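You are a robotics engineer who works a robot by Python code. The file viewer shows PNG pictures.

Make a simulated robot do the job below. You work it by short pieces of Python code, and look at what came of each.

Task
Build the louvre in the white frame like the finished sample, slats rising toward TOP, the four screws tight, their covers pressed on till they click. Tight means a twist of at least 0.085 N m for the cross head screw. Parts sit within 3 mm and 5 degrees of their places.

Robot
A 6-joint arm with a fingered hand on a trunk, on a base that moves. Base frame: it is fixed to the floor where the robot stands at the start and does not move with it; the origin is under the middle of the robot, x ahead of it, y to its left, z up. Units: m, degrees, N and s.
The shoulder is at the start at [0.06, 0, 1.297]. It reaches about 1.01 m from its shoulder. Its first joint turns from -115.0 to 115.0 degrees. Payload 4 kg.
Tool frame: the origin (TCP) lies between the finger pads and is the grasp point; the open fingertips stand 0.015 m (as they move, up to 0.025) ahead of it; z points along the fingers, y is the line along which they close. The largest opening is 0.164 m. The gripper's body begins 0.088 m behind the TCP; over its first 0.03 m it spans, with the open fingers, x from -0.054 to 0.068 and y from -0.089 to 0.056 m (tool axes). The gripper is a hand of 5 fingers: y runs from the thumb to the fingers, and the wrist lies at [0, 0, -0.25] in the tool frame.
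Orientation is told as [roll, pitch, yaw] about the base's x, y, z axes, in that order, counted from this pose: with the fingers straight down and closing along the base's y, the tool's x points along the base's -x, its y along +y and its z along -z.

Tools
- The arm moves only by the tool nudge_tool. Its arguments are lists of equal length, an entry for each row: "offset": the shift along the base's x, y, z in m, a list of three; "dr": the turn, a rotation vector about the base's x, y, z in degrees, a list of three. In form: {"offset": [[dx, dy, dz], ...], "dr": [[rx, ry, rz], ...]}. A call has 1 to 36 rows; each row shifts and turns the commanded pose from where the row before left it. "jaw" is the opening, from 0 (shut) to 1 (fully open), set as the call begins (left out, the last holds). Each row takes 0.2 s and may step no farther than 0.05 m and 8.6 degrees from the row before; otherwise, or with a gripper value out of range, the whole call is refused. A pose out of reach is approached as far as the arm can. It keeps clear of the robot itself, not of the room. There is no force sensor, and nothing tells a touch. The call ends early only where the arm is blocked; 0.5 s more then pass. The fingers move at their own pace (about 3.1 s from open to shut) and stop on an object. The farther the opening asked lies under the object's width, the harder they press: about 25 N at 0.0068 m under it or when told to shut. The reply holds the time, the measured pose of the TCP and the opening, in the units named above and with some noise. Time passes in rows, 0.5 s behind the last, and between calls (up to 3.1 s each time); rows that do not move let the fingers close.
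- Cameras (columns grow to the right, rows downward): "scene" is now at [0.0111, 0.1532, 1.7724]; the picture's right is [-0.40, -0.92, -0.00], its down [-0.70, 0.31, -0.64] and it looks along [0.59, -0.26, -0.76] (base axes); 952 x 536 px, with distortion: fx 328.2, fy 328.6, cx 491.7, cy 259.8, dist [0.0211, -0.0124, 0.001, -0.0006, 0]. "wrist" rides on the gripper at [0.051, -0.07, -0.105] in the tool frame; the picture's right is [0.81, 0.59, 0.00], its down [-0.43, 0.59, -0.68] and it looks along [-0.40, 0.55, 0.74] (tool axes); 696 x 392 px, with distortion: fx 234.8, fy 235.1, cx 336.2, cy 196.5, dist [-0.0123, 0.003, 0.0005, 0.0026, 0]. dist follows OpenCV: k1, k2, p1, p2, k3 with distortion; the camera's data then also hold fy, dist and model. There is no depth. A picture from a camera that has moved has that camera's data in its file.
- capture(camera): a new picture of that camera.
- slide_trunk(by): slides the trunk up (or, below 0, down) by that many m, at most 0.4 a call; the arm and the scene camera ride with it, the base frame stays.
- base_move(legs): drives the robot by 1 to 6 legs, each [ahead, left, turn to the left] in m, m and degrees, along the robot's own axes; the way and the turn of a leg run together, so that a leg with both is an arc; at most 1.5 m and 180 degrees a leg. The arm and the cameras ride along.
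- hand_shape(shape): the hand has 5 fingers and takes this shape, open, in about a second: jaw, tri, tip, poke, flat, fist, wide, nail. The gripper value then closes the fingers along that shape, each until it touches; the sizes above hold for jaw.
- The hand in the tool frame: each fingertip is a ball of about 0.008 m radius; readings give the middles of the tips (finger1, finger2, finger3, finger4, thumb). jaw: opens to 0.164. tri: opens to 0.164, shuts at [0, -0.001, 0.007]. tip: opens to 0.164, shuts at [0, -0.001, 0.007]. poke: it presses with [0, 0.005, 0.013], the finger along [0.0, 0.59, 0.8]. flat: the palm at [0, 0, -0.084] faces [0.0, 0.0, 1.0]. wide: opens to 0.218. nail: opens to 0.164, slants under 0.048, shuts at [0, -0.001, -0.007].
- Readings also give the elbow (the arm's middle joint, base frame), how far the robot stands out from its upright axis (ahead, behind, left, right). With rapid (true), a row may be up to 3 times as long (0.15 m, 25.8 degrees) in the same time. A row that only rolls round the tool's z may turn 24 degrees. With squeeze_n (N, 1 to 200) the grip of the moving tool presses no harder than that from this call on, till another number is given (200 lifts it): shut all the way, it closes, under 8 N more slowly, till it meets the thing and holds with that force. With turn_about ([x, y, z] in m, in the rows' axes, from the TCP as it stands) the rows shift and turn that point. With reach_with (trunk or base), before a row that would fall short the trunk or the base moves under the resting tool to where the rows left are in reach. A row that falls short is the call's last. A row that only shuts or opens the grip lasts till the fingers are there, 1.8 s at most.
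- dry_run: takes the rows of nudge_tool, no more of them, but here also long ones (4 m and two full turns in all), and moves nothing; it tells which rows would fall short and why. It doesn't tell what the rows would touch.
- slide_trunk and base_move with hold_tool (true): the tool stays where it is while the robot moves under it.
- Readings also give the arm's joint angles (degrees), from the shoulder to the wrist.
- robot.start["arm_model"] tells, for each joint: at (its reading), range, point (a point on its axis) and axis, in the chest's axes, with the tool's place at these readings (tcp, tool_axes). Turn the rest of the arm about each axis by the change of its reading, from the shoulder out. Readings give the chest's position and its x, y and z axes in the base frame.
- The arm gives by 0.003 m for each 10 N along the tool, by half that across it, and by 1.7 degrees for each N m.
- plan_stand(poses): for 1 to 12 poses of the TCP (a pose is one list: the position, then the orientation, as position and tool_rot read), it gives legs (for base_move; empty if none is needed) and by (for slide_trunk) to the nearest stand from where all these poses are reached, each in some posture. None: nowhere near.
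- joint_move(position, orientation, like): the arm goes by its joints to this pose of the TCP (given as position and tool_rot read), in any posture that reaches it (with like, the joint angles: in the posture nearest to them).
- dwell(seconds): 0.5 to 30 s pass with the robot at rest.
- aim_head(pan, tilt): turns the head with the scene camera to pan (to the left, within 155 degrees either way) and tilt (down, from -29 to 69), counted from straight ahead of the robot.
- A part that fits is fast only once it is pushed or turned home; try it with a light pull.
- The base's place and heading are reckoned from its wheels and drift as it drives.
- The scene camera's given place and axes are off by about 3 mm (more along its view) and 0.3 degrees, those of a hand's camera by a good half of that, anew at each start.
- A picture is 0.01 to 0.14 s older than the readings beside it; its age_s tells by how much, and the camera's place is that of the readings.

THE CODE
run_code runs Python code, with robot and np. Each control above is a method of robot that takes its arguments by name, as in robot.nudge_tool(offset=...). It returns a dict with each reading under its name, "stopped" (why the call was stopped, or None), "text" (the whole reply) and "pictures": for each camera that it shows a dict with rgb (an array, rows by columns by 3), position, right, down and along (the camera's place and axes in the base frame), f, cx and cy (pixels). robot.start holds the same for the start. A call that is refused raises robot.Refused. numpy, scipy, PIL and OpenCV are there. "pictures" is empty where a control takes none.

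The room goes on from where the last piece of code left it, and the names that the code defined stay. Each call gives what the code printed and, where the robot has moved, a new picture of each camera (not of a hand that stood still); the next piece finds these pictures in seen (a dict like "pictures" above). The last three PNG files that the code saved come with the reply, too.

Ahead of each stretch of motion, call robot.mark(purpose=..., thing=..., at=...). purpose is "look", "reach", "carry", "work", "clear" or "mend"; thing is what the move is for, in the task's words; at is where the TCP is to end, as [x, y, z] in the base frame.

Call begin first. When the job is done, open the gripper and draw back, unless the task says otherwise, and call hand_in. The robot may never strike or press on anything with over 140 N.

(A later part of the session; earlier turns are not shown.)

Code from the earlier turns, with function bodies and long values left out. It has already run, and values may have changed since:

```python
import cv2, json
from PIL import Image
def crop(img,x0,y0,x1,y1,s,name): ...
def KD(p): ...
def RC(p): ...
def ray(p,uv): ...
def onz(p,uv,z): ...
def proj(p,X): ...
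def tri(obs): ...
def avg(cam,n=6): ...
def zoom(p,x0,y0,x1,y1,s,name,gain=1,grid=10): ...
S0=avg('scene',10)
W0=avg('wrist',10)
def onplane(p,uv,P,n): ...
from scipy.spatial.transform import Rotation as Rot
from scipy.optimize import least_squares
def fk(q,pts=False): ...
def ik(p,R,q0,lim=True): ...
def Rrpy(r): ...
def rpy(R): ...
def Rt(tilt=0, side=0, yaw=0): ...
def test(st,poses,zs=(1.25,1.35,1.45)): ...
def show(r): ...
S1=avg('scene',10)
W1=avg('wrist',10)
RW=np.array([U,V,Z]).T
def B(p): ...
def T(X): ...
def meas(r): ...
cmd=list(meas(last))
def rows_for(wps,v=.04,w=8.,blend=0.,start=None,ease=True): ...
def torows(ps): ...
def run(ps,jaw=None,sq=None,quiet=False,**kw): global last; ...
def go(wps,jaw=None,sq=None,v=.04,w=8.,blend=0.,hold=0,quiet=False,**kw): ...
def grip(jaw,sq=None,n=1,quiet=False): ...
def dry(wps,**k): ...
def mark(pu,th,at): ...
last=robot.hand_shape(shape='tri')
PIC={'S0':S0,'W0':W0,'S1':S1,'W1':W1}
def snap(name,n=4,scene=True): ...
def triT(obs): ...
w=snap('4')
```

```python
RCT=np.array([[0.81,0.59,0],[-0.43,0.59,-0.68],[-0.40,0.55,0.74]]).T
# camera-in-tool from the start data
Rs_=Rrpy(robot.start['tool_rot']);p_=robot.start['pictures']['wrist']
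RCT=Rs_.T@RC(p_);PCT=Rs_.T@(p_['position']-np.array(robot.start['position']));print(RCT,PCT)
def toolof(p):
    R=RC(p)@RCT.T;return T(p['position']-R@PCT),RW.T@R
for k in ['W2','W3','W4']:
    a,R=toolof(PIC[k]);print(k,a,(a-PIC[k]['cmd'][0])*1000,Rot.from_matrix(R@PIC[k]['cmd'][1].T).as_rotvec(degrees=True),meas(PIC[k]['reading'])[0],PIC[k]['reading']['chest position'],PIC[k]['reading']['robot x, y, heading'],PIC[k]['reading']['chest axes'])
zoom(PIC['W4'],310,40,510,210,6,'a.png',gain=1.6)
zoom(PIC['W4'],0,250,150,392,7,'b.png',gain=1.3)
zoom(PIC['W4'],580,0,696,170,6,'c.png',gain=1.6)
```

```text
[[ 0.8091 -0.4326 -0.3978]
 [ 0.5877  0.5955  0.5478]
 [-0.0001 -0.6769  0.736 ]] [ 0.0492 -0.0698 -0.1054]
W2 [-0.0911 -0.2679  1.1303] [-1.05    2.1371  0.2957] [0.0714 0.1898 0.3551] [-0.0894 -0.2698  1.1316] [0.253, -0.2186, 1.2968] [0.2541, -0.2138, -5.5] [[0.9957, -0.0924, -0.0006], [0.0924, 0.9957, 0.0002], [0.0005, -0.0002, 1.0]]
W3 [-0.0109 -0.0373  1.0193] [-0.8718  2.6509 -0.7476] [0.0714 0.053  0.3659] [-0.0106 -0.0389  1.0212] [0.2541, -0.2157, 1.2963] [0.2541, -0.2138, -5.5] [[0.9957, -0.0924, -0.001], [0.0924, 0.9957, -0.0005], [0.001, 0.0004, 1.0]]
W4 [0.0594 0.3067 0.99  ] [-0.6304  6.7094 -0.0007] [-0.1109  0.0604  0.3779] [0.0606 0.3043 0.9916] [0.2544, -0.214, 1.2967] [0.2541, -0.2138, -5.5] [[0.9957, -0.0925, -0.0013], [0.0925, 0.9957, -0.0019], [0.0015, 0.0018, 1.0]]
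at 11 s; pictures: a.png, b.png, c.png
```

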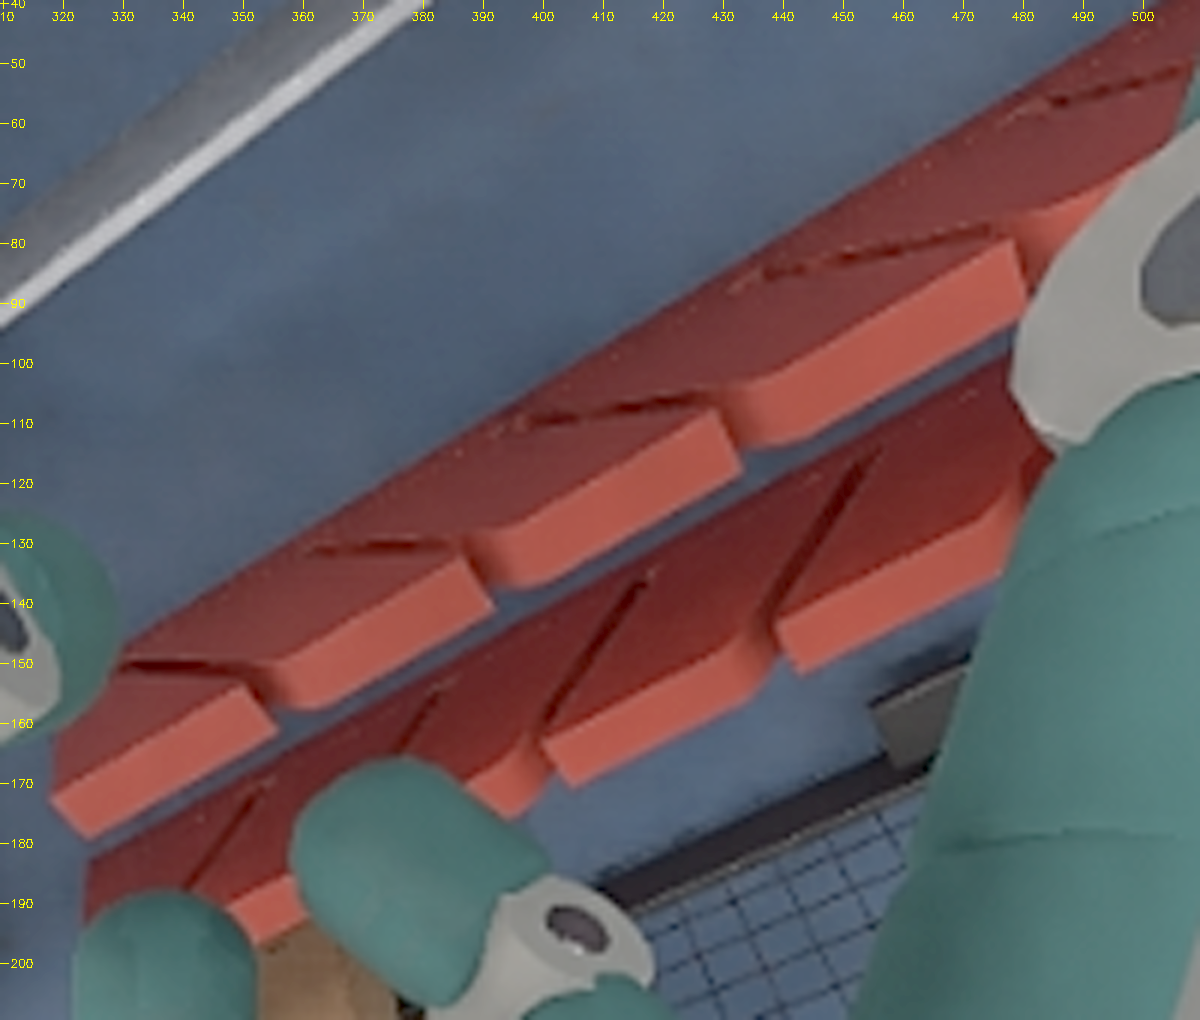

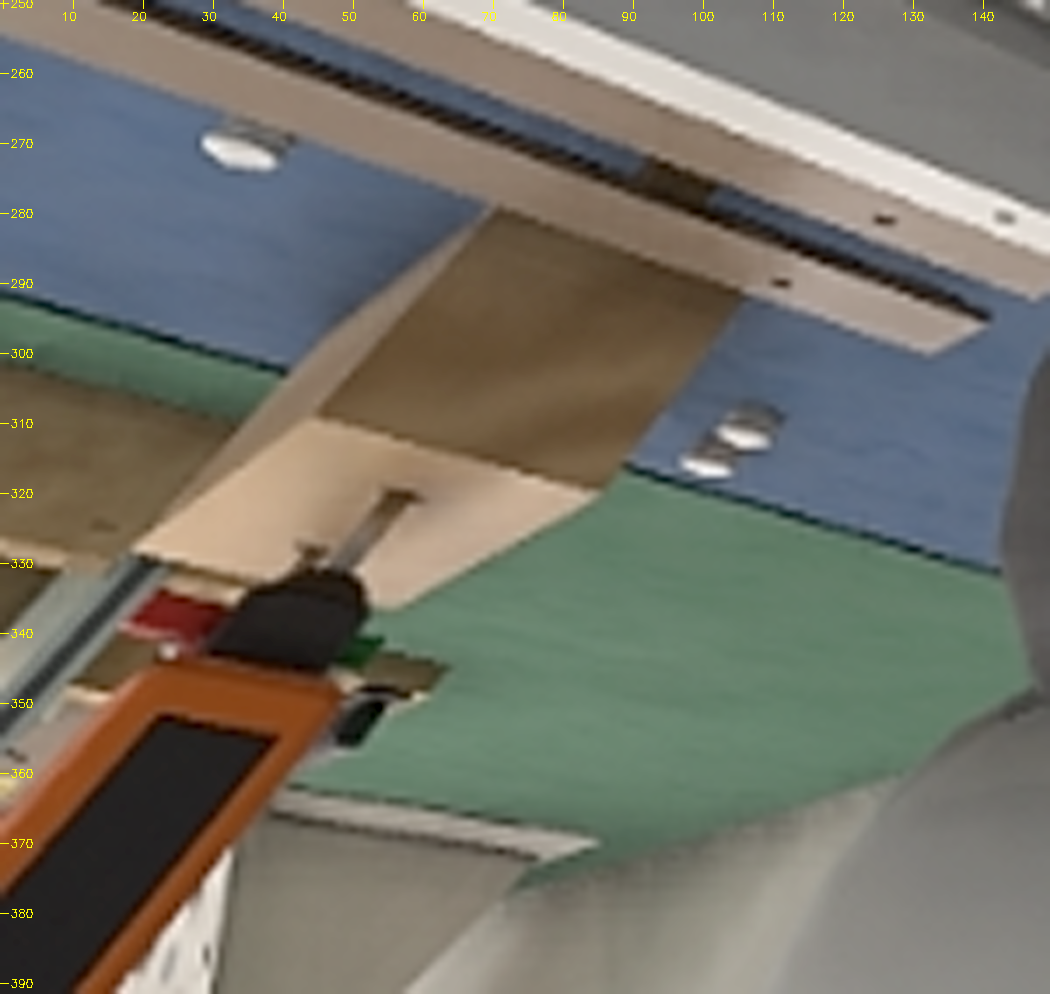

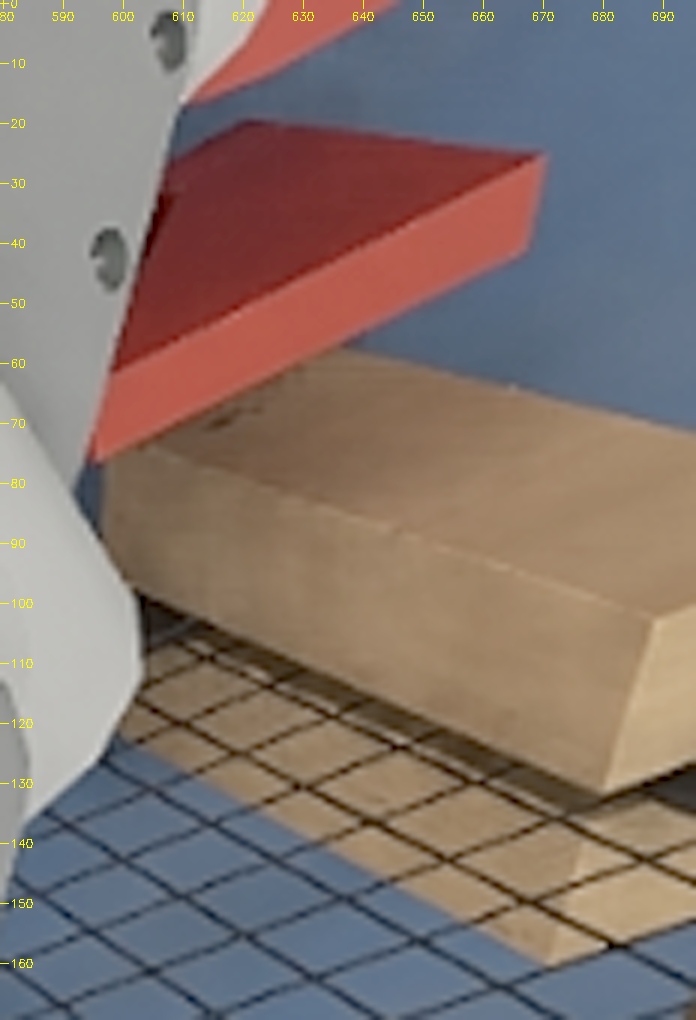

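```python
print(last['pictures'].keys())
D=[]
for k in ['W2','W3','W4']:
    p=PIC[k];r=p['reading'];R=Rrpy(r['tool_rot']);print(R.T@(p['position']-np.array(r['position'])),Rot.from_matrix(R.T@RC(p)@RCT.T).as_rotvec(degrees=True))
    if r['pictures']: print(r['pictures']['wrist']['position'],p['position'])
zoom(PIC['W2'],275,0,475,260,5,'a.png',gain=1.)
zoom(PIC['W4'],0,0,330,260,4,'b.png',gain=1.)
zoom(PIC['W3'],250,120,500,280,5,'c.png',gain=1.2)
```

```text
dict_keys([])
[ 0.0517 -0.0702 -0.104 ] [-0.0858 -0.0325 -0.0549]
[ 0.051  -0.07   -0.1034] [ 0.0527 -0.1284  0.0341]
[ 0.0519 -0.0711 -0.1037] [-0.0392 -0.1107  0.0222]
at 11 s; pictures: a.png, b.png, c.png
```

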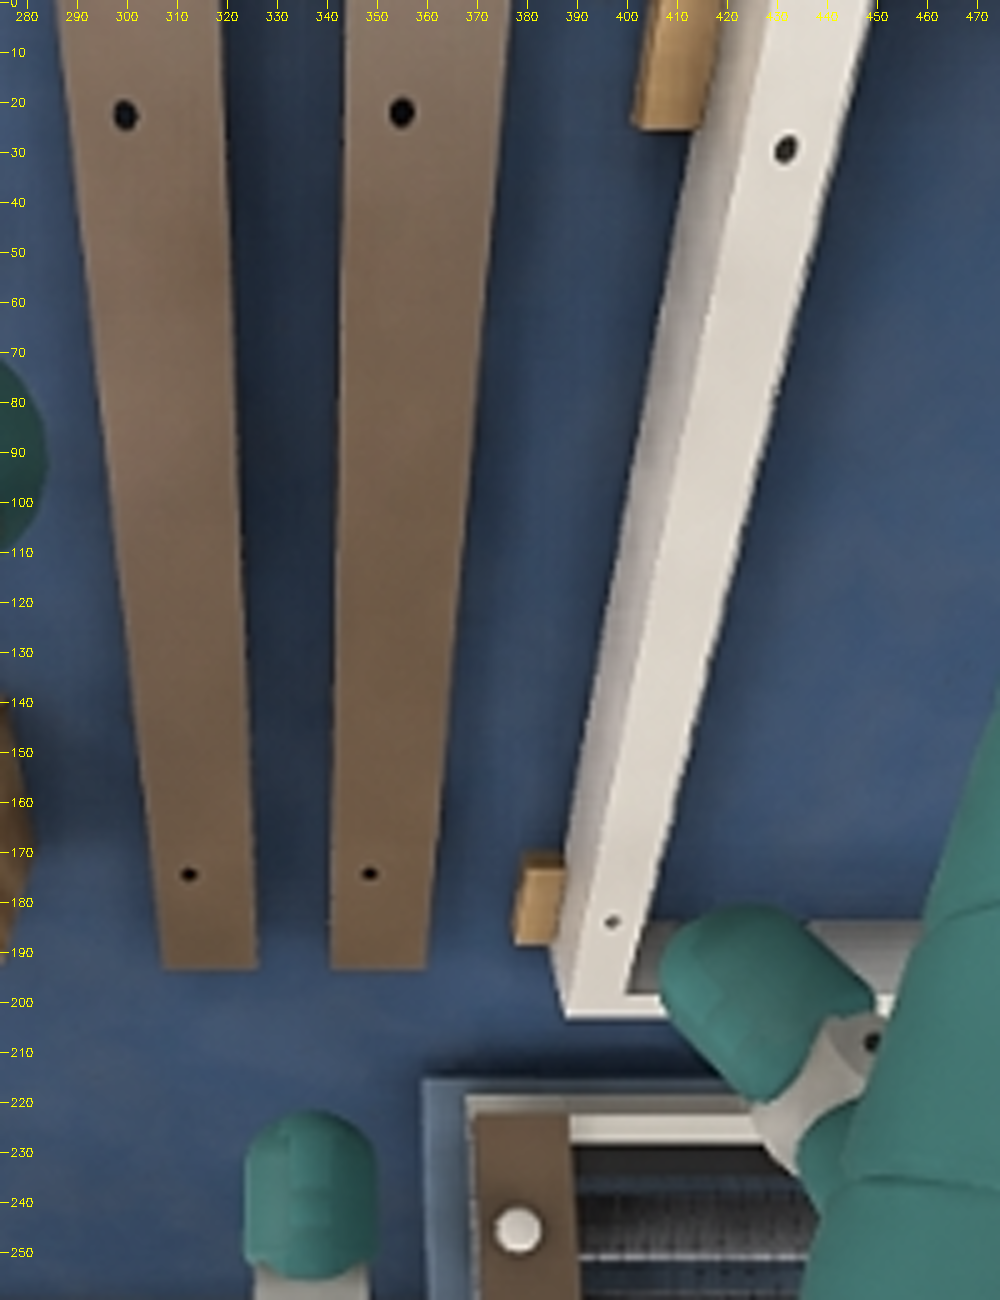

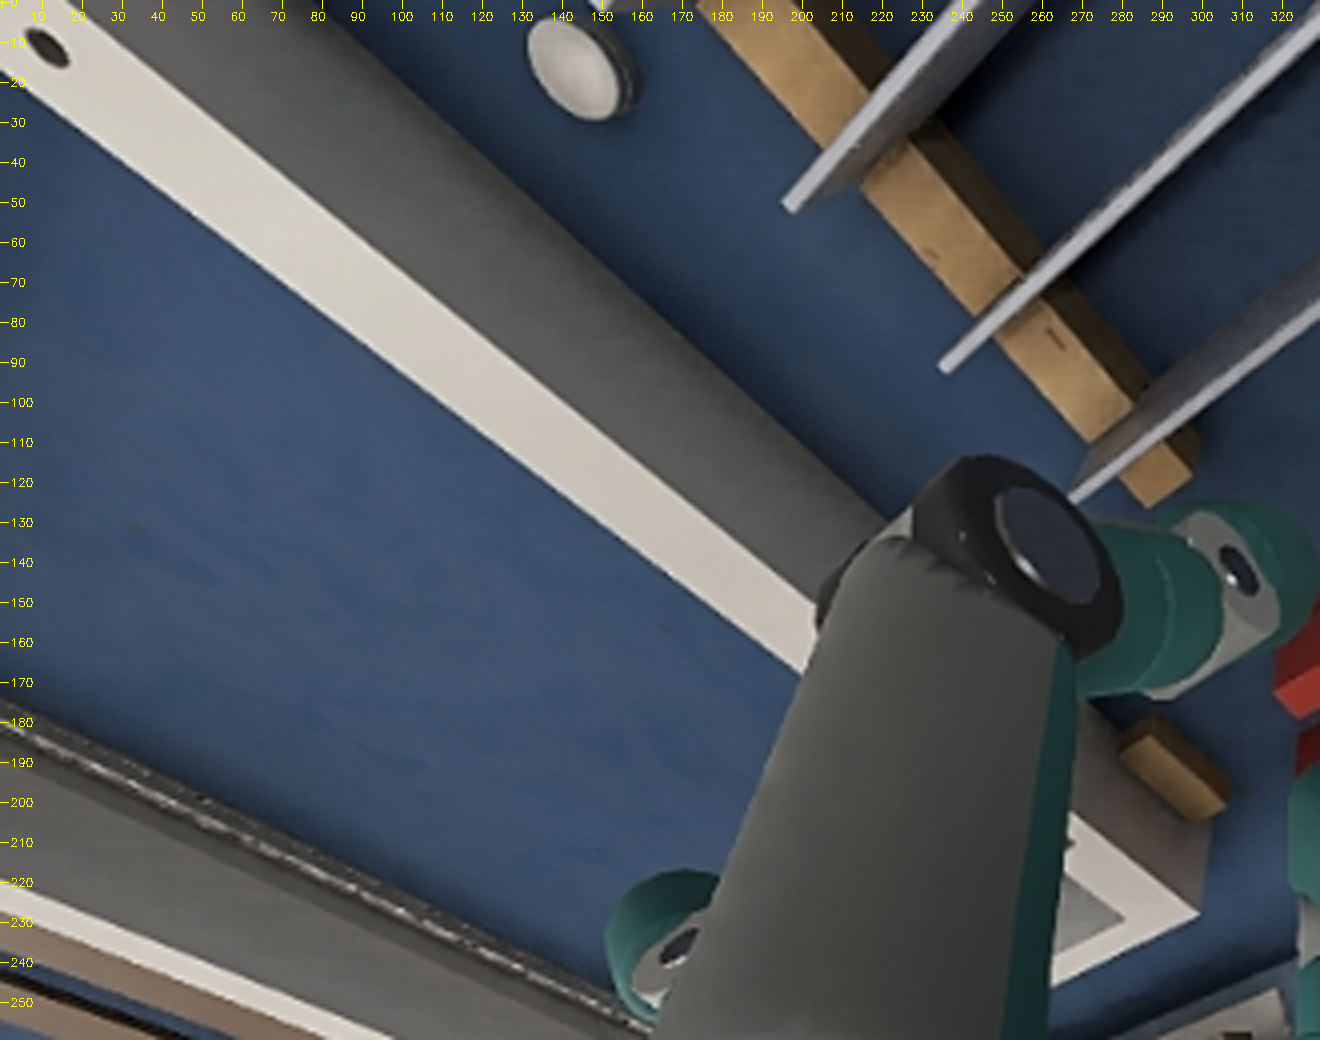

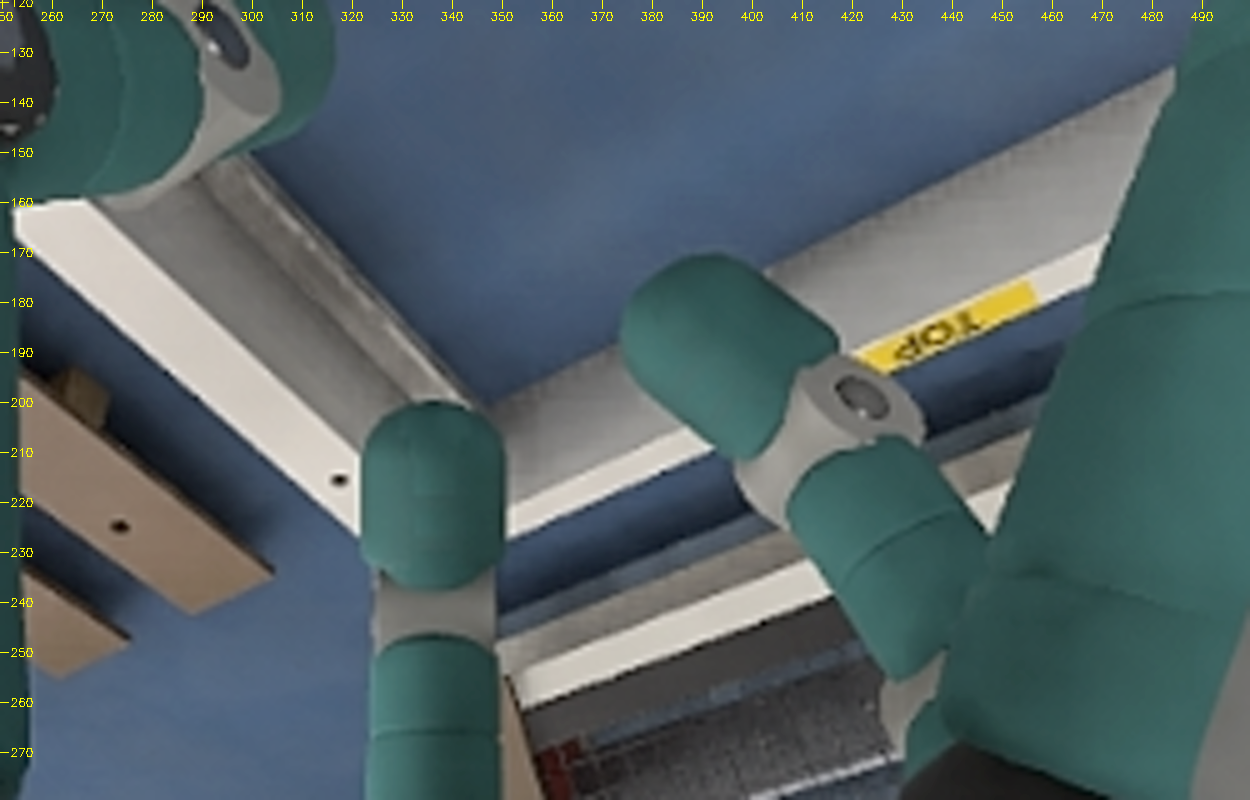

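```python
from scipy.ndimage import map_coordinates, gaussian_filter
PCT=np.array([0.0513,-0.0703,-0.1042])
RCT=Rot.from_rotvec(np.radians([-0.02,-0.07,0.0])).as_matrix()@RCT
def norm_pts(p,uv):
    K,D=KD(p);return cv2.undistortPointsIter(np.array(uv,float).reshape(-1,1,2),K,D,None,None,(3,50,1e-9))[:,0]
def dist_pts(p,n):
    K,D=KD(p);n=np.atleast_2d(n);return cv2.projectPoints(np.c_[n,np.ones(len(n))],np.zeros(3),np.zeros(3),K,D)[0][:,0]
def blob(p,uv,r=5,dark=True):
    g=p['rgb'].astype(float).mean(2);u,v=uv
    for it in range(3):
        x0,y0=int(round(u)),int(round(v));yy,xx=np.mgrid[max(y0-r,0):y0+r+1,max(x0-r,0):x0+r+1];a=g[yy,xx];d=np.hypot(xx-u,yy-v)
        bg=np.median(a[(d>r-1.2)&(d<=r+.3)]);w=(bg-a) if dark else (a-bg);w=w*(d<=r-.5);m=w.max()
        w=np.clip(w/m-.25,0,.5);u,v=(w*xx).sum()/w.sum(),(w*yy).sum()/w.sum()
    return (u,v)
def refine(p,pts,R=2.5,sign=0,ch=None,thr=3):
    img=p['rgb'].astype(float);pts=np.array(pts)
    t=np.gradient(pts,axis=0);t/=np.linalg.norm(t,axis=1)[:,None];nr=np.c_[-t[:,1],t[:,0]]
    s=np.arange(-R-1,R+1.01,.25);out=[];H,W=img.shape[:2]
    for q,tt,nn in zip(pts,t,nr):
        if not(R+1<q[0]<W-R-2 and R+1<q[1]<H-R-2): continue
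        xy=q+s[:,None,None]*nn+np.array([-1.5,-.5,.5,1.5])[None,:,None]*tt
        pr=np.stack([map_coordinates(img[...,c],[xy[...,1],xy[...,0]],order=1).mean(1) for c in range(3)],1)
        g=pr[4:]-pr[:-4];ss=s[2:-2]
        m=np.linalg.norm(g,axis=1)/1.7 if sign==0 else sign*(g@(np.ones(3)/3 if ch is None else np.array(ch)))
        i=m.argmax()
        if i<2 or i>len(m)-3 or m[i]<thr: continue
        lo=max(i-4,0);w=np.clip(m[lo:i+5]-.5*m[i],0,None);out.append(q+nn*(w@ss[lo:i+5])/w.sum())
    return np.array(out)
def edge(p,a,b,R=2.5,step=4,**k):
    n=norm_pts(p,[a,b]);N=max(int(np.hypot(*(np.array(a)-b))/step),3)
    return refine(p,dist_pts(p,n[0]+np.linspace(0,1,N)[:,None]*(n[1]-n[0])),R,**k)
PAR={};SIG={};OBS=[]
def par(n,v,s=1.):
    PAR[n]=np.atleast_1d(np.array(v,float));SIG[n]=(PAR[n].copy(),np.ones_like(PAR[n])*s)
par('dW',np.zeros(6),np.r_[[.002]*3,np.radians([.2]*3)]);par('dS',np.zeros(6),np.r_[.003,.003,.005,np.radians([.3]*3)]);par('base0',np.zeros(3),np.array([.005,.005,.005]))
def cam(k,P=None):
    P=P or PAR;p=PIC[k]
    if '_R' not in p: p['_R']=RW.T@RC(p);p['_o']=T(p['position'])
    R,o=p['_R'],p['_o']
    d=P['d'+k[0]]+P.get('v'+k,0)
    o=o+R@d[:3];R=R@cv2.Rodrigues(d[3:])[0]
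    if k in('S0','W0'):
        b=P['base0'];Q=cv2.Rodrigues(np.array([0,0,b[2]]))[0];o=Q@o+[b[0],b[1],0];R=Q@R
    return o,R
def pj(k,X,P=None):
    o,R=cam(k,P);c=(np.atleast_2d(X)-o)@R;return dist_pts(PIC[k],c[:,:2]/c[:,2:])
def rayk(k,uv):
    o,R=cam(k);d=R@np.r_[norm_pts(PIC[k],[uv])[0],1];return o,d/np.linalg.norm(d)
def hit(k,uv,val,ax=2):
    o,d=rayk(k,uv);return o+d*(val-o[ax])/d[ax]
def trik(obs):
    A=np.zeros((3,3));b=np.zeros(3);rs=[]
    for k,uv in obs:
        o,d=rayk(k,uv);M=np.eye(3)-np.outer(d,d);A+=M;b+=M@o;rs.append((o,M))
    X=np.linalg.solve(A,b);return X,[round(float(np.linalg.norm(M@(X-o)))*1000,1) for o,M in rs]
def view(k):
    if 'v'+k not in PAR: par('v'+k,np.zeros(6),np.r_[[.0003]*3,np.radians([.04]*3)])
def opt(k,fn,uv,s=.4,tag=''):
    view(k);OBS.append(('p',k,fn,norm_pts(PIC[k],[uv])[0],s,tag))
def oed(k,fn,pts,s=.3,tag=''):
    view(k)
    if len(pts)>=2: OBS.append(('e',k,fn,norm_pts(PIC[k],pts),s*np.sqrt(max(len(pts)/3,1)),tag))
    else: print('no edge',k,tag)
def resid(P,obs):
    cs={};out=[]
    for ty,k,fn,n,s,tag in obs:
        if k not in cs: cs[k]=cam(k,P)
        o,R=cs[k];f=PIC[k]['f']
        if ty=='p':
            c=(fn(P)-o)@R;out.append((c[:2]/c[2]-n)*f)
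        else:
            a,b=fn(P);l=np.cross((a-o)@R,(b-o)@R);out.append((n@l[:2]+l[2])/np.hypot(l[0],l[1])*f)
    return out
def solve(names=None,obs=None,verbose=True,showp=None):
    obs=OBS if obs is None else obs;names=names or list(PAR)
    idx=np.cumsum([0]+[len(PAR[n]) for n in names]);x0=np.concatenate([PAR[n] for n in names])
    m=np.concatenate([SIG[n][0] for n in names]);sg=np.concatenate([SIG[n][1] for n in names])
    def mk(x):
        P=dict(PAR)
        for i,n in enumerate(names): P[n]=x[idx[i]:idx[i+1]]
        return P
    def f(x):
        rs=resid(mk(x*1e-3),obs);o=[]
        for r,ob in zip(rs,obs): o.append(r/(1+(r/1.)**2)**.25/ob[4])
        return np.concatenate(o+[(x*1e-3-m)/sg])
    r=least_squares(f,x0*1e3,method='lm',diff_step=None,max_nfev=4000)
    PAR.update(mk(r.x*1e-3));sd=np.sqrt(np.diag(np.linalg.inv(r.jac.T@r.jac)))
    if verbose:
        for i,n in enumerate(names):
            if (showp and n in showp) or (not showp): print(n,np.round(PAR[n]*1000,1),'+-',np.round(sd[idx[i]:idx[i+1]],1))
        print(' | '.join('%s %s %s'%(ob[1],ob[5],np.round(q,1) if ob[0]=='p' else '%.1f/%.1f'%(q.mean(),q.std())) for ob,q in zip(obs,resid(PAR,obs)) if np.abs(q).mean()>.45))
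def Rz(a): return np.array([[np.cos(a),-np.sin(a),0],[np.sin(a),np.cos(a),0],[0,0,1]])
par('F',[-.003,0,.898,0],.02);par('Fd',[.172,.172,.160,.150,.120,.160,.048],.02)  # outer u,v inner u,v hole u,v height
def FP(P,x,y,z=0): F=P['F'];return F[:3]+Rz(F[3])@np.array([x,y,z])
def fhole(a,b): return lambda P:FP(P,a*P['Fd'][4],b*P['Fd'][5])
def fout(a,b): return lambda P:FP(P,a*P['Fd'][0],b*P['Fd'][1])
def fin(a,b): return lambda P:FP(P,a*P['Fd'][2],b*P['Fd'][3])
def fside(b,i,low=0): return lambda P:(FP(P,-.17,b*P['Fd'][i],-low*P['Fd'][6]),FP(P,.17,b*P['Fd'][i],-low*P['Fd'][6]))
def fend(a,i,low=0): return lambda P:(FP(P,a*P['Fd'][i],-.17,-low*P['Fd'][6]),FP(P,a*P['Fd'][i],.17,-low*P['Fd'][6]))
def free(n,v=None):
    if n not in PAR: par(n,v,.05)
    return lambda P:P[n]
for k,ab,uv,r in [('S0',(1,1),(482.5,236),2),('S0',(-1,1),(503.3,287),2),('S0',(1,-1),(561.3,218),2),('S0',(-1,-1),(591.6,264),2),('S1',(1,1),(433.8,318.7),3),('S1',(-1,1),(460.3,395.2),3),('S1',(1,-1),(528,284.8),2),('S1',(-1,-1),(567,349),3),
   ('W0',(-1,1),(311.3,251.3),2),('W1',(-1,-1),(383.8,194),3),('W1',(1,-1),(299.8,234),3),('W1',(1,1),(363.3,282.6),2),('W2',(-1,-1),(431.6,29.2),5),('W2',(1,-1),(397,183.7),3),('W3',(-1,-1),(152.3,65.5),6),('W3',(1,-1),(317.3,215.4),3),('W4',(-1,1),(11.4,11.4),8),('W4',(1,-1),(143.2,280.6),2)]:
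    opt(k,fhole(*ab),blob(PIC[k],uv,r),.3,'h%s'%(ab,))
for n,x,L in [('s1n',(-.13,-.27,.87),[('W1',(363.5,157.5),3),('W2',(355,22),5),('W3',(118.7,108.7),5),('S0',(614,263),2)]),('s1f',(.11,-.27,.87),[('W1',(277.5,205.8),3),('W2',(348.4,174.2),3),('W3',(273.6,224.7),4),('W4',(125.7,280.8),3),('S1',(552.3,281.3),3),('S0',(581.8,218.3),2),('W0',(120.8,178.8),3)]),
  ('s2n',(-.13,-.33,.87),[('W1',(344,131),4),('W2',(299.6,22.6),5),('W3',(93.7,141.2),5),('S0',(631.5,258.8),2)]),('s2f',(.11,-.33,.87),[('W1',(255.3,188),3),('W2',(312.3,174.3),3),('W4',(111,290),3),('S1',(570.3,274.8),3),('S0',(597.5,214.8),2),('W0',(85.3,155.3),3)])]:
    for k,uv,r in L: opt(k,free(n,x),blob(PIC[k],uv,r),.3,n)
for k,fn,a,b,t in [('W2',fside(-1,3),(446,8),(403,180),'Rin'),('W2',fside(-1,1),(426.5,8),(389,195),'Rout'),('W2',fend(1,0),(390,203),(407,203.2),'Fout'),('W2',fend(1,2,1),(438,183.5),(458,183.5),'Fbot'),
  ('W3',fside(-1,3),(116,17),(200,96),'Rin'),('W3',fside(-1,3),(271,163),(319,206),'Rin'),('W3',fside(-1,1),(92,26),(190,112),'Rout'),('W3',fside(-1,1),(258,172),(318,224),'Rout'),('W3',fend(-1,2),(117,3),(112.7,11),'Nin'),('W3',fend(-1,0),(92,4),(85,16),'Nout'),
  ('W3',fend(1,2),(354,219),(382,206),'Fin'),('W3',fend(1,0),(354,225.5),(389,210.5),'Fout'),('W3',fend(1,2,1),(408,170.5),(480,135),'Fbot'),('W3',fend(1,2,1),(352,197.5),(371,189),'Fbot'),
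  ('W4',fside(1,1),(28,5),(200,148),'Lout'),('W4',fside(1,3),(5,21),(196,164),'Lin'),('W4',fside(1,1,1),(95,9),(216,127),'Lbot'),('W4',fside(1,1),(270,205),(296,225.5),'Lout'),('W4',fend(1,0),(266,244),(295,229.5),'Fout'),('W4',fside(-1,3),(5,222),(140,276.5),'Rin'),
  ('W1',fside(-1,3),(298,239),(400,191.5),'Rin'),('W1',fend(-1,2),(405,193),(433,234),'Nin'),('W1',fend(1,0),(285,240),(316,263),'Fout'),
  ('S1',fside(1,1),(431,320),(452,386),'Lout'),('S1',fend(1,0),(430,305.5),(468,292.5),'Fout'),('S1',fend(1,0),(488,285.5),(521,274),'Fout'),('S1',fside(-1,1),(536,292),(572,351),'Rout'),('S1',fend(-1,2),(476,405),(560,366.5),'Nin')]:
    oed(k,fn,edge(PIC[k],a,b,R=2),.3,t)
solve()
```

```text
dW [-0.7  1.2 -0.5 -2.4  0.1 -3.2] +- [0.7 1.4 1.5 0.9 1.2 1. ]
dS [-0.5  2.7  3.  -6.1  1.5  0.9] +- [2.1 2.3 2.  2.1 1.9 1.8]
base0 [-0.2 -0.7  1.1] +- [1.  0.9 1.9]
F [-11.3   2.8 894.7  -7.1] +- [0.6 0.6 1.9 1.2]
Fd [169.8 170.2 158.  148.2 120.  159.2  46.6] +- [0.3 0.2 0.3 0.2 0.2 0.2 0.3]
vS0 [-0.  -0.1  0.   0.5 -0.3 -0.1] +- [0.3 0.3 0.3 0.6 0.6 0.7]
vS1 [ 0.   0.1 -0.  -0.6  0.4  0.1] +- [0.3 0.3 0.3 0.6 0.6 0.7]
vW0 [ 0.1 -0.1  0.   0.3  0.2  0.1] +- [0.3 0.3 0.3 0.6 0.7 0.7]
vW1 [ 0.   0.1  0.1 -0.3  0.1  0.2] +- [0.3 0.3 0.3 0.6 0.6 0.6]
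vW2 [-0.3 -0.   0.  -0.1 -0.6 -0.1] +- [0.3 0.3 0.3 0.6 0.6 0.6]
vW3 [ 0.2 -0.  -0.   0.   0.3  0.1] +- [0.3 0.3 0.2 0.6 0.6 0.6]
vW4 [-0.   0.1 -0.1 -0.1 -0.  -0.4] +- [0.3 0.3 0.3 0.6 0.6 0.6]
s1n [-138.2 -247.   870.9] +- [0.7 0.6 1.9]
s1f [ 102.1 -248.5  871.1] +- [0.5 0.5 1.9]
s2n [-138.6 -317.   870.9] +- [0.6 0.6 1.9]
s2f [ 101.5 -318.5  871.4] +- [0.6 0.5 2. ]
W2 Rin -0.5/0.2
at 11 s; pictures: none, as the robot has not moved
```

```python
def toolk(k):
    p=PIC[k];cam(k);R=p['_R']@RCT.T;return p['_o']-R@PCT,R
def ov(k,box,s,name,segs=(),pts=(),balls=(),gain=1.3,grid=10):
    x0,y0,x1,y1=box;zoom(PIC[k],x0,y0,x1,y1,s,name,gain,grid);c=np.array(Image.open(name))
    f=lambda uv:np.round(((np.array(uv)-[x0,y0]+.5)*s-.5)*16).astype(np.int32)
    o,R=cam(k)
    def vis(X):
        q=(X-o)@R;return (q[:,2]>.02)&(np.abs(q[:,0])<1.9*q[:,2])&(np.abs(q[:,1])<1.3*q[:,2])
    for sg in segs:
        a,b=sg[:2];col=sg[2] if len(sg)>2 else (0,255,0)
        X=np.array(a)+np.linspace(0,1,30)[:,None]*(np.array(b)-a);X=X[vis(X)]
        if len(X)>1: cv2.polylines(c,[f(pj(k,X))],False,col,1,cv2.LINE_AA,4)
    for X in pts:
        if vis(np.atleast_2d(X))[0]: cv2.circle(c,tuple(int(a) for a in f(pj(k,X))[0]),3*16,(255,0,255),1,cv2.LINE_AA,4)
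    for X,r in balls:
        d=(X-o)/np.linalg.norm(X-o);e1=np.cross(d,[.3,.5,.1]);e1/=np.linalg.norm(e1);e2=np.cross(d,e1);a=np.linspace(0,2*np.pi,40)[:,None]
        cv2.polylines(c,[f(pj(k,X+r*(np.cos(a)*e1+np.sin(a)*e2)))],True,(255,255,0),1,cv2.LINE_AA,4)
    Image.fromarray(c).save(name)
def tips(k):
    p,R=toolk(k);return [(p+R@np.array(t),.008) for t in PIC[k]['reading']['fingertips']]
ov('W4',(260,100,440,260),6,'a.png',balls=tips('W4'))
ov('W3',(250,90,450,260),5,'b.png',balls=tips('W3'))
zt=PAR['F'][2]-PAR['Fd'][6];print(zt)
for n,o in [('c2 TR near',[('W3',(662.8,72)),('W2',(581.5,194.7))]),('c2 TR far',[('W3',(661.6,83.2)),('W2',(578.3,199.5))]),('c2 BR near',[('W3',(624.8,62)),('W2',(574,183))]),('c2 BR far',[('W3',(623.7,71.8)),('W2',(568,189))]),('c1 TR far',[('W4',(324,179)),('W2',(605.3,184.3))]),('c1 TR near',[('W4',(317.8,172.7)),('W2',(609.3,179.2))]),('c1 BR far',[('W3',(663.3,16.3)),('W2',(589.5,171.3))])]:
    print(n,trik(o))
```

```text
0.8481560488762913
c2 TR near (array([0.1455, 0.2214, 0.8864]), [0.3, 0.3])
c2 TR far (array([0.1561, 0.2203, 0.8889]), [0.1, 0.1])
c2 BR near (array([0.1249, 0.2017, 0.8739]), [0.1, 0.1])
c2 BR far (array([0.1448, 0.2086, 0.866 ]), [1.9, 1.9])
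c1 TR far (array([0.1166, 0.2461, 0.8877]), [0.3, 0.3])
c1 TR near (array([0.1054, 0.2456, 0.8868]), [0.2, 0.2])
c1 BR far (array([0.1157, 0.2456, 0.8487]), [0.8, 0.8])
at 11 s; pictures: a.png, b.png
```

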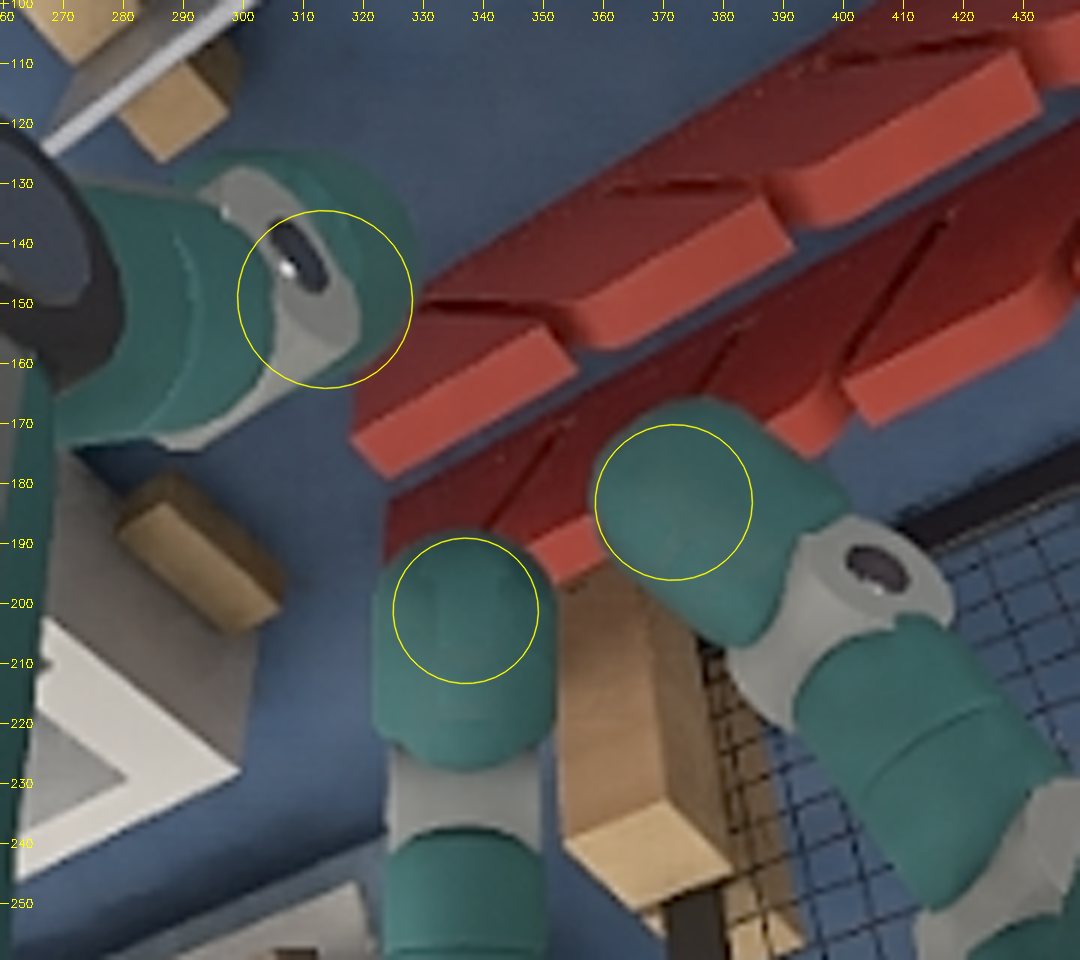

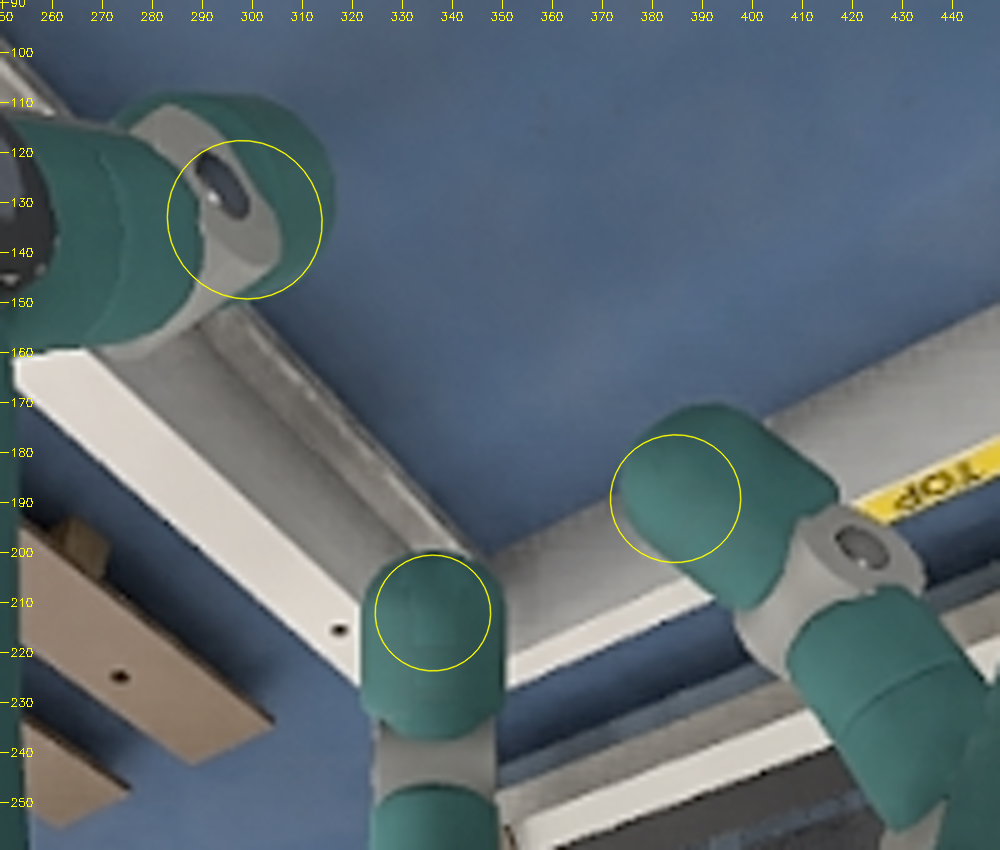

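```python
par('c1',[.111,.403,0],.02);par('c2',[.151,.378,np.pi],.02);par('cd',[.157,.005,.039,-.113,.042],.01)
SIG['c1'][1][2]=.05;SIG['c2'][1][2]=.05
# comb coords: s along (toward its TOP end), t across, h up from its foot
def CP(P,c,s,t,h):
    a=P[c];return np.array([a[0],a[1],P['F'][2]-P['Fd'][6]])+Rz(a[2])@np.array([-t,s,h])
def cpt(c,s,t,h): return lambda P:CP(P,c,s*P['cd'][0],t*P['cd'][1],h*P['cd'][2])
def clip_(c,i,t): return lambda P:CP(P,c,P['cd'][3]+i*P['cd'][4],t*P['cd'][1],P['cd'][2])
def ced(c,t,h): return lambda P:(CP(P,c,-.15,t*P['cd'][1],h*P['cd'][2]),CP(P,c,.15,t*P['cd'][1],h*P['cd'][2]))
n0=len(OBS)
for i,(a,b) in enumerate([((349.5,153.3),(355.5,161)),((385.7,132.5),(391.8,140.7)),((428,107.3),(433,117.3)),((477.7,79.2),None)]):
    opt('W4',clip_('c1',i,1),a,.5,'c1lip')
    if b: opt('W4',clip_('c1',i,-1),b,.5,'c1lipf')
for i,a,b in [(4,(399.8,162.8),(405,170.8)),(3,(438.3,143.2),(443.2,151.8))]:
    opt('W4',clip_('c2',i,-1),a,.5,'c2lip');opt('W4',clip_('c2',i,1),b,.5,'c2lipf')
for k,fn,uv,t in [('W4',cpt('c1',-1,1,1),(317.8,172.7),'a'),('W4',cpt('c1',-1,-1,1),(324,179),'b'),('W2',cpt('c1',-1,-1,1),(605.3,184.3),'c'),('W2',cpt('c1',-1,1,1),(609.3,179.2),'d'),('W2',cpt('c1',-1,-1,0),(589.5,171.3),'e'),('W3',cpt('c1',-1,-1,0),(663.3,16.3),'f'),
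  ('W3',cpt('c2',1,-1,1),(662.8,72),'g'),('W3',cpt('c2',1,1,1),(661.6,83.2),'h'),('W3',cpt('c2',1,-1,0),(624.8,62),'i'),('W3',cpt('c2',1,1,0),(623.7,71.8),'j'),('W2',cpt('c2',1,1,1),(578.3,199.5),'k'),
  ('W4',cpt('c2',-1,-1,1),(670.3,25),'l'),('W4',cpt('c2',-1,1,1),(667.3,41),'m'),('W4',cpt('c2',-1,-1,0),(620.5,19.5),'n'),('S1',cpt('c1',1,1,0),(298,378.5),'o'),('S1',cpt('c1',-1,1,0),(409,337.5),'p'),('S1',cpt('c1',1,-1,1),(290.3,370),'q')]:
    opt(k,fn,uv,.6,t)
for k,fn,a,b,t in [('W4',ced('c1',1,0),(334,143.5),(505,36),'c1b'),('W4',ced('c1',-1,1),(444,112),(478,91),'c1t'),('W4',ced('c1',-1,1),(613,15.5),(640,3),'c1t2'),('W4',ced('c2',-1,0),(330,179),(362,162),'c2b'),('W4',ced('c2',-1,1),(603,59),(666,27),'c2t'),('W2',ced('c1',1,0),(600,167.5),(690,167.5),'c1b')]:
    oed(k,fn,edge(PIC[k],a,b,R=2),.3,t)
solve(showp=['dW','F','Fd','c1','c2','cd'])
for a in [(331,150.5),(362,131.5),(395,110.3),(436,85.3)]:
    print(hit('W4',a,PAR['c1'][0]-.005,0))
for a in [(352.5,170),(383.5,153),(417.5,135),(455,114.5)]:
    print(hit('W4',a,PAR['c2'][0]-.005,0))
```

```text
dW [-0.7  1.3 -0.3 -2.2 -0.2 -3.5] +- [0.7 1.4 1.4 0.9 1.  1. ]
F [-11.4   2.7 894.7  -6.9] +- [0.6 0.6 1.9 1.2]
Fd [169.7 170.3 158.  148.2 119.9 159.2  46.6] +- [0.3 0.2 0.2 0.2 0.2 0.2 0.2]
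c1 [111.9 403.4  -7.3] +- [0.8 0.9 1.6]
c2 [ 152.6  378.4 3135. ] +- [0.8 0.9 1.7]
cd [ 157.5    5.9   39.2 -115.3   42. ] +- [0.3 0.1 0.3 0.5 0.2]
W2 d [0.9 0.2] | W2 e [-0.3  0.7] | W3 g [0.8 0.2] | W4 n [ 0.7 -0.5] | S1 o [-0.5  0.5] | W4 c1t2 -0.5/1.3
[0.1069 0.262  0.8544]
[0.1069 0.3049 0.855 ]
[0.1069 0.3455 0.8535]
[0.1069 0.3891 0.8543]
[0.1476 0.2663 0.8517]
[0.1476 0.3108 0.8521]
[0.1476 0.3536 0.8537]
[0.1476 0.3954 0.854 ]
at 11 s; pictures: none, as the robot has not moved
```

```python
ERR=[]
def actual():
    p=robot.capture(camera='wrist')['pictures']['wrist'];return toolof(p)
def logerr(a=None):
    p,R=a or actual();ERR.append((p,np.r_[p-cmd[0],Rot.from_matrix(R@cmd[1].T).as_rotvec()],cmd[1].copy()));return p,R
for k in ['W2','W3','W4']:
    p,R=toolk(k);c=PIC[k]['cmd'];ERR.append((p,np.r_[p-c[0],Rot.from_matrix(R@c[1].T).as_rotvec()],c[1]))
def perr(p,R):
    # Gaussian process on the logged pose errors
    X=np.array([np.r_[e[0],e[2][:,2]*.25] for e in ERR]);Y=np.array([e[1] for e in ERR]);x=np.r_[p,R[:,2]*.25]
    def K(A,Bm):
        d=((A[:,None]-Bm[None])**2).sum(2);return 9*np.exp(-d/(2*.45**2))+.15*np.exp(-d/(2*.06**2))
    m=Y.mean(0);return m+(K(x[None],X)@np.linalg.solve(K(X,X)+.08*np.eye(len(X)),Y-m))[0]
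def tocmd(p,R):
    e=perr(np.array(p,float),R);return np.array(p,float)-e[:3],Rot.from_rotvec(-e[3:]).as_matrix()@R
goal=[None,None]
def mv(wps,jaw=None,sq=None,v=.04,w=8.,blend=0.,hold=0,free=True,**kw):
    W=[];R=goal[1]
    for p,Q in wps:
        R=R if Q is None else Q;W.append(tocmd(p,R))
    go(W,jaw,sq,v,w,blend,hold,quiet=True,**kw);goal[0],goal[1]=np.array(wps[-1][0],float),R
    return report(free)
def report(free=False):
    p,R=logerr() if free and not last['stopped'] else actual()
    print('t',last['clock'],'p',p,'off mm',np.round((p-goal[0])*1000,1),'deg',np.round(Rot.from_matrix(R@goal[1].T).as_rotvec(degrees=True),2),'w',last['gripper_width'],'stop',last['stopped'])
    return p,R
def rel(ds,jaw=None,sq=None,v=.01,w=4.,hold=0,free=False,blend=0.,**kw):
    # ds: list of (shift, rotvec deg or None), each from the one before; no error model
    W=[];p,R=cmd[0].copy(),cmd[1].copy()
    for d,r in ds:
        Q=Rot.from_rotvec(r if r is not None else [0,0,0],degrees=True).as_matrix()
        p=p+d;R=Q@R;W.append((p,R));goal[0]=goal[0]+d;goal[1]=Q@goal[1]
    go(W,jaw,sq,v,w,blend,hold,quiet=True,**kw);return report(free)
def snap(name,n=4,scene=False):
    w=avg('wrist',n);w['reading']=last;w['cmd']=(cmd[0].copy(),cmd[1].copy());PIC['W'+name]=w
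    if scene: PIC['S'+name]=avg('scene',n)
    return w
mv([((.1136,.394,.925),Rt(yaw=-.4))])
snap('5',scene=True)
def combsegs(c,P=None):
    P=P or PAR;L,t,h=P['cd'][:3];S=[]
    for a in(-t,t):
        for b in (0,h): S.append((CP(P,c,-L,a,b),CP(P,c,L,a,b)))
        for s in(-L,L): S.append((CP(P,c,s,a,0),CP(P,c,s,a,h)))
    for i in range(7): s=P['cd'][3]+i*P['cd'][4];S.append((CP(P,c,s,-t,h),CP(P,c,s,t,h)))
    return S
ov('W5',(150,0,650,300),3,'a.png',segs=combsegs('c1')+combsegs('c2'),grid=20)
```

```text
t 12.4 p [0.115  0.3884 0.9249] off mm [ 1.4 -5.6 -0.1] deg [-0.05 -0.27 -0.33] w 0.0273 stop None
at 12 s; pictures: scene, wrist, a.png
```

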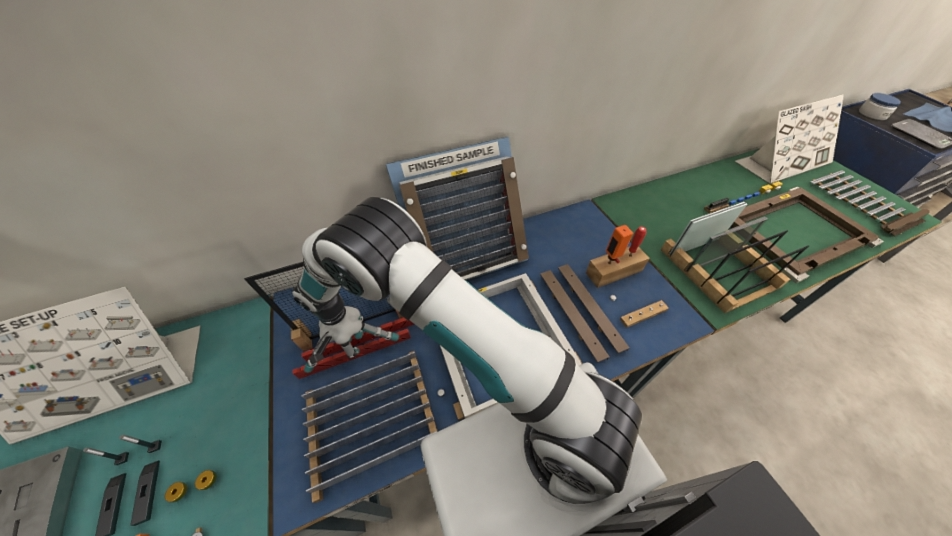

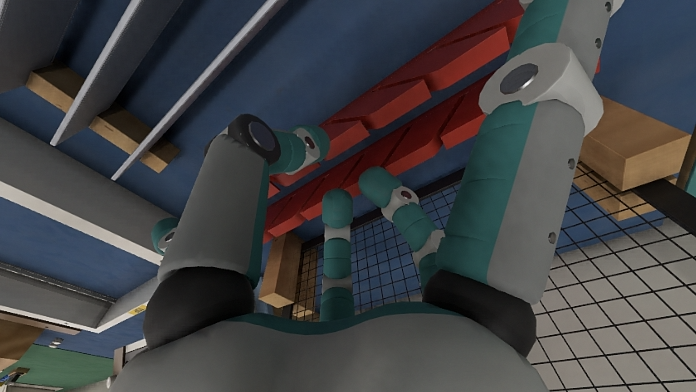

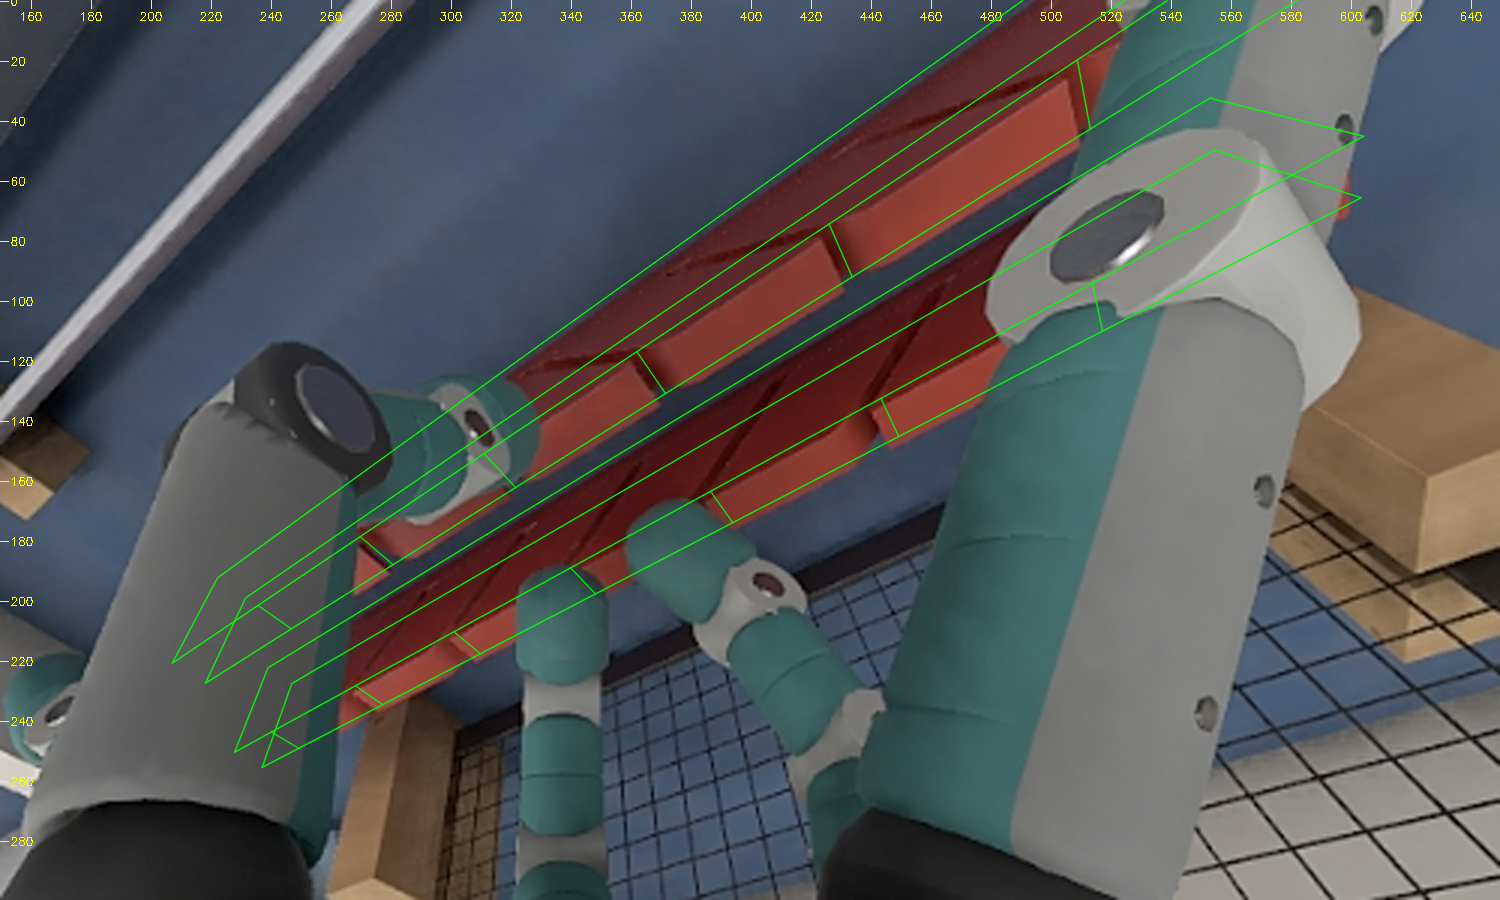

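```python
for i in range(3):
    r=robot.capture(camera='wrist');p=r['pictures']['wrist'];print(toolof(p)[0],p['age_s'],r['text'])
print(toolof(PIC['W5'])[0],meas(last)[0],toolof(seen['wrist'])[0],cmd[0],last['chest position'],last['chest axes'])
snap('5b',scene=True)
print(np.abs(PIC['W5']['rgb'].astype(int)-PIC['W5b']['rgb']).mean())
ov('W5b',(150,0,650,300),3,'a.png',segs=combsegs('c1')+combsegs('c2'),grid=20)
for k in ['S1','S2','S3','S4','S5','S5b']:
    p=PIC[k];print(k,p['position'],p['along'],np.round(blob(p,(439.3,392),5,False),2),np.round(blob(p,(408.5,201.5),5,False),2),np.round(pj(k,[-.0803,.2097,.858]),2))
```

```text
[0.115  0.3884 0.9249] 0.015 taken
[0.115  0.3884 0.9249] 0.015 taken
[0.115  0.3884 0.9249] 0.015 taken
[0.115  0.3884 0.9249] [0.1145 0.391  0.9242] [0.115  0.3884 0.9249] [0.1137 0.3887 0.9237] [0.2548, -0.2134, 1.2964] [[0.9957, -0.0925, -0.0017], [0.0925, 0.9957, -0.0023], [0.0019, 0.0021, 1.0]]
2.8580469544139495
S1 [ 0.2778 -0.066   1.7724] [ 0.5639 -0.3113 -0.7649] [439.45 392.23] [408.29 201.25] [[438.71 389.25]]
S2 [ 0.2782 -0.0647  1.7723] [ 0.5637 -0.3118 -0.7648] [439.68 392.17] [408.57 201.16] [[439.06 389.44]]
S3 [ 0.2791 -0.0636  1.7722] [ 0.5633 -0.3123 -0.7649] [439.82 392.28] [408.81 201.11] [[439.3  389.45]]
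S4 [ 0.2799 -0.0611  1.772 ] [ 0.563  -0.3134 -0.7648] [440.38 392.1 ] [402.69 195.72] [[439.76 389.32]]
S5 [ 0.2807 -0.0605  1.7719] [ 0.5626 -0.3136 -0.7649] [440.48 392.09] [409.67 200.93] [[439.9  389.35]]
S5b [ 0.2807 -0.0605  1.7719] [ 0.5626 -0.3136 -0.7649] [440.48 392.1 ] [409.67 200.93] [[439.9  389.35]]
at 12 s; pictures: a.png
```

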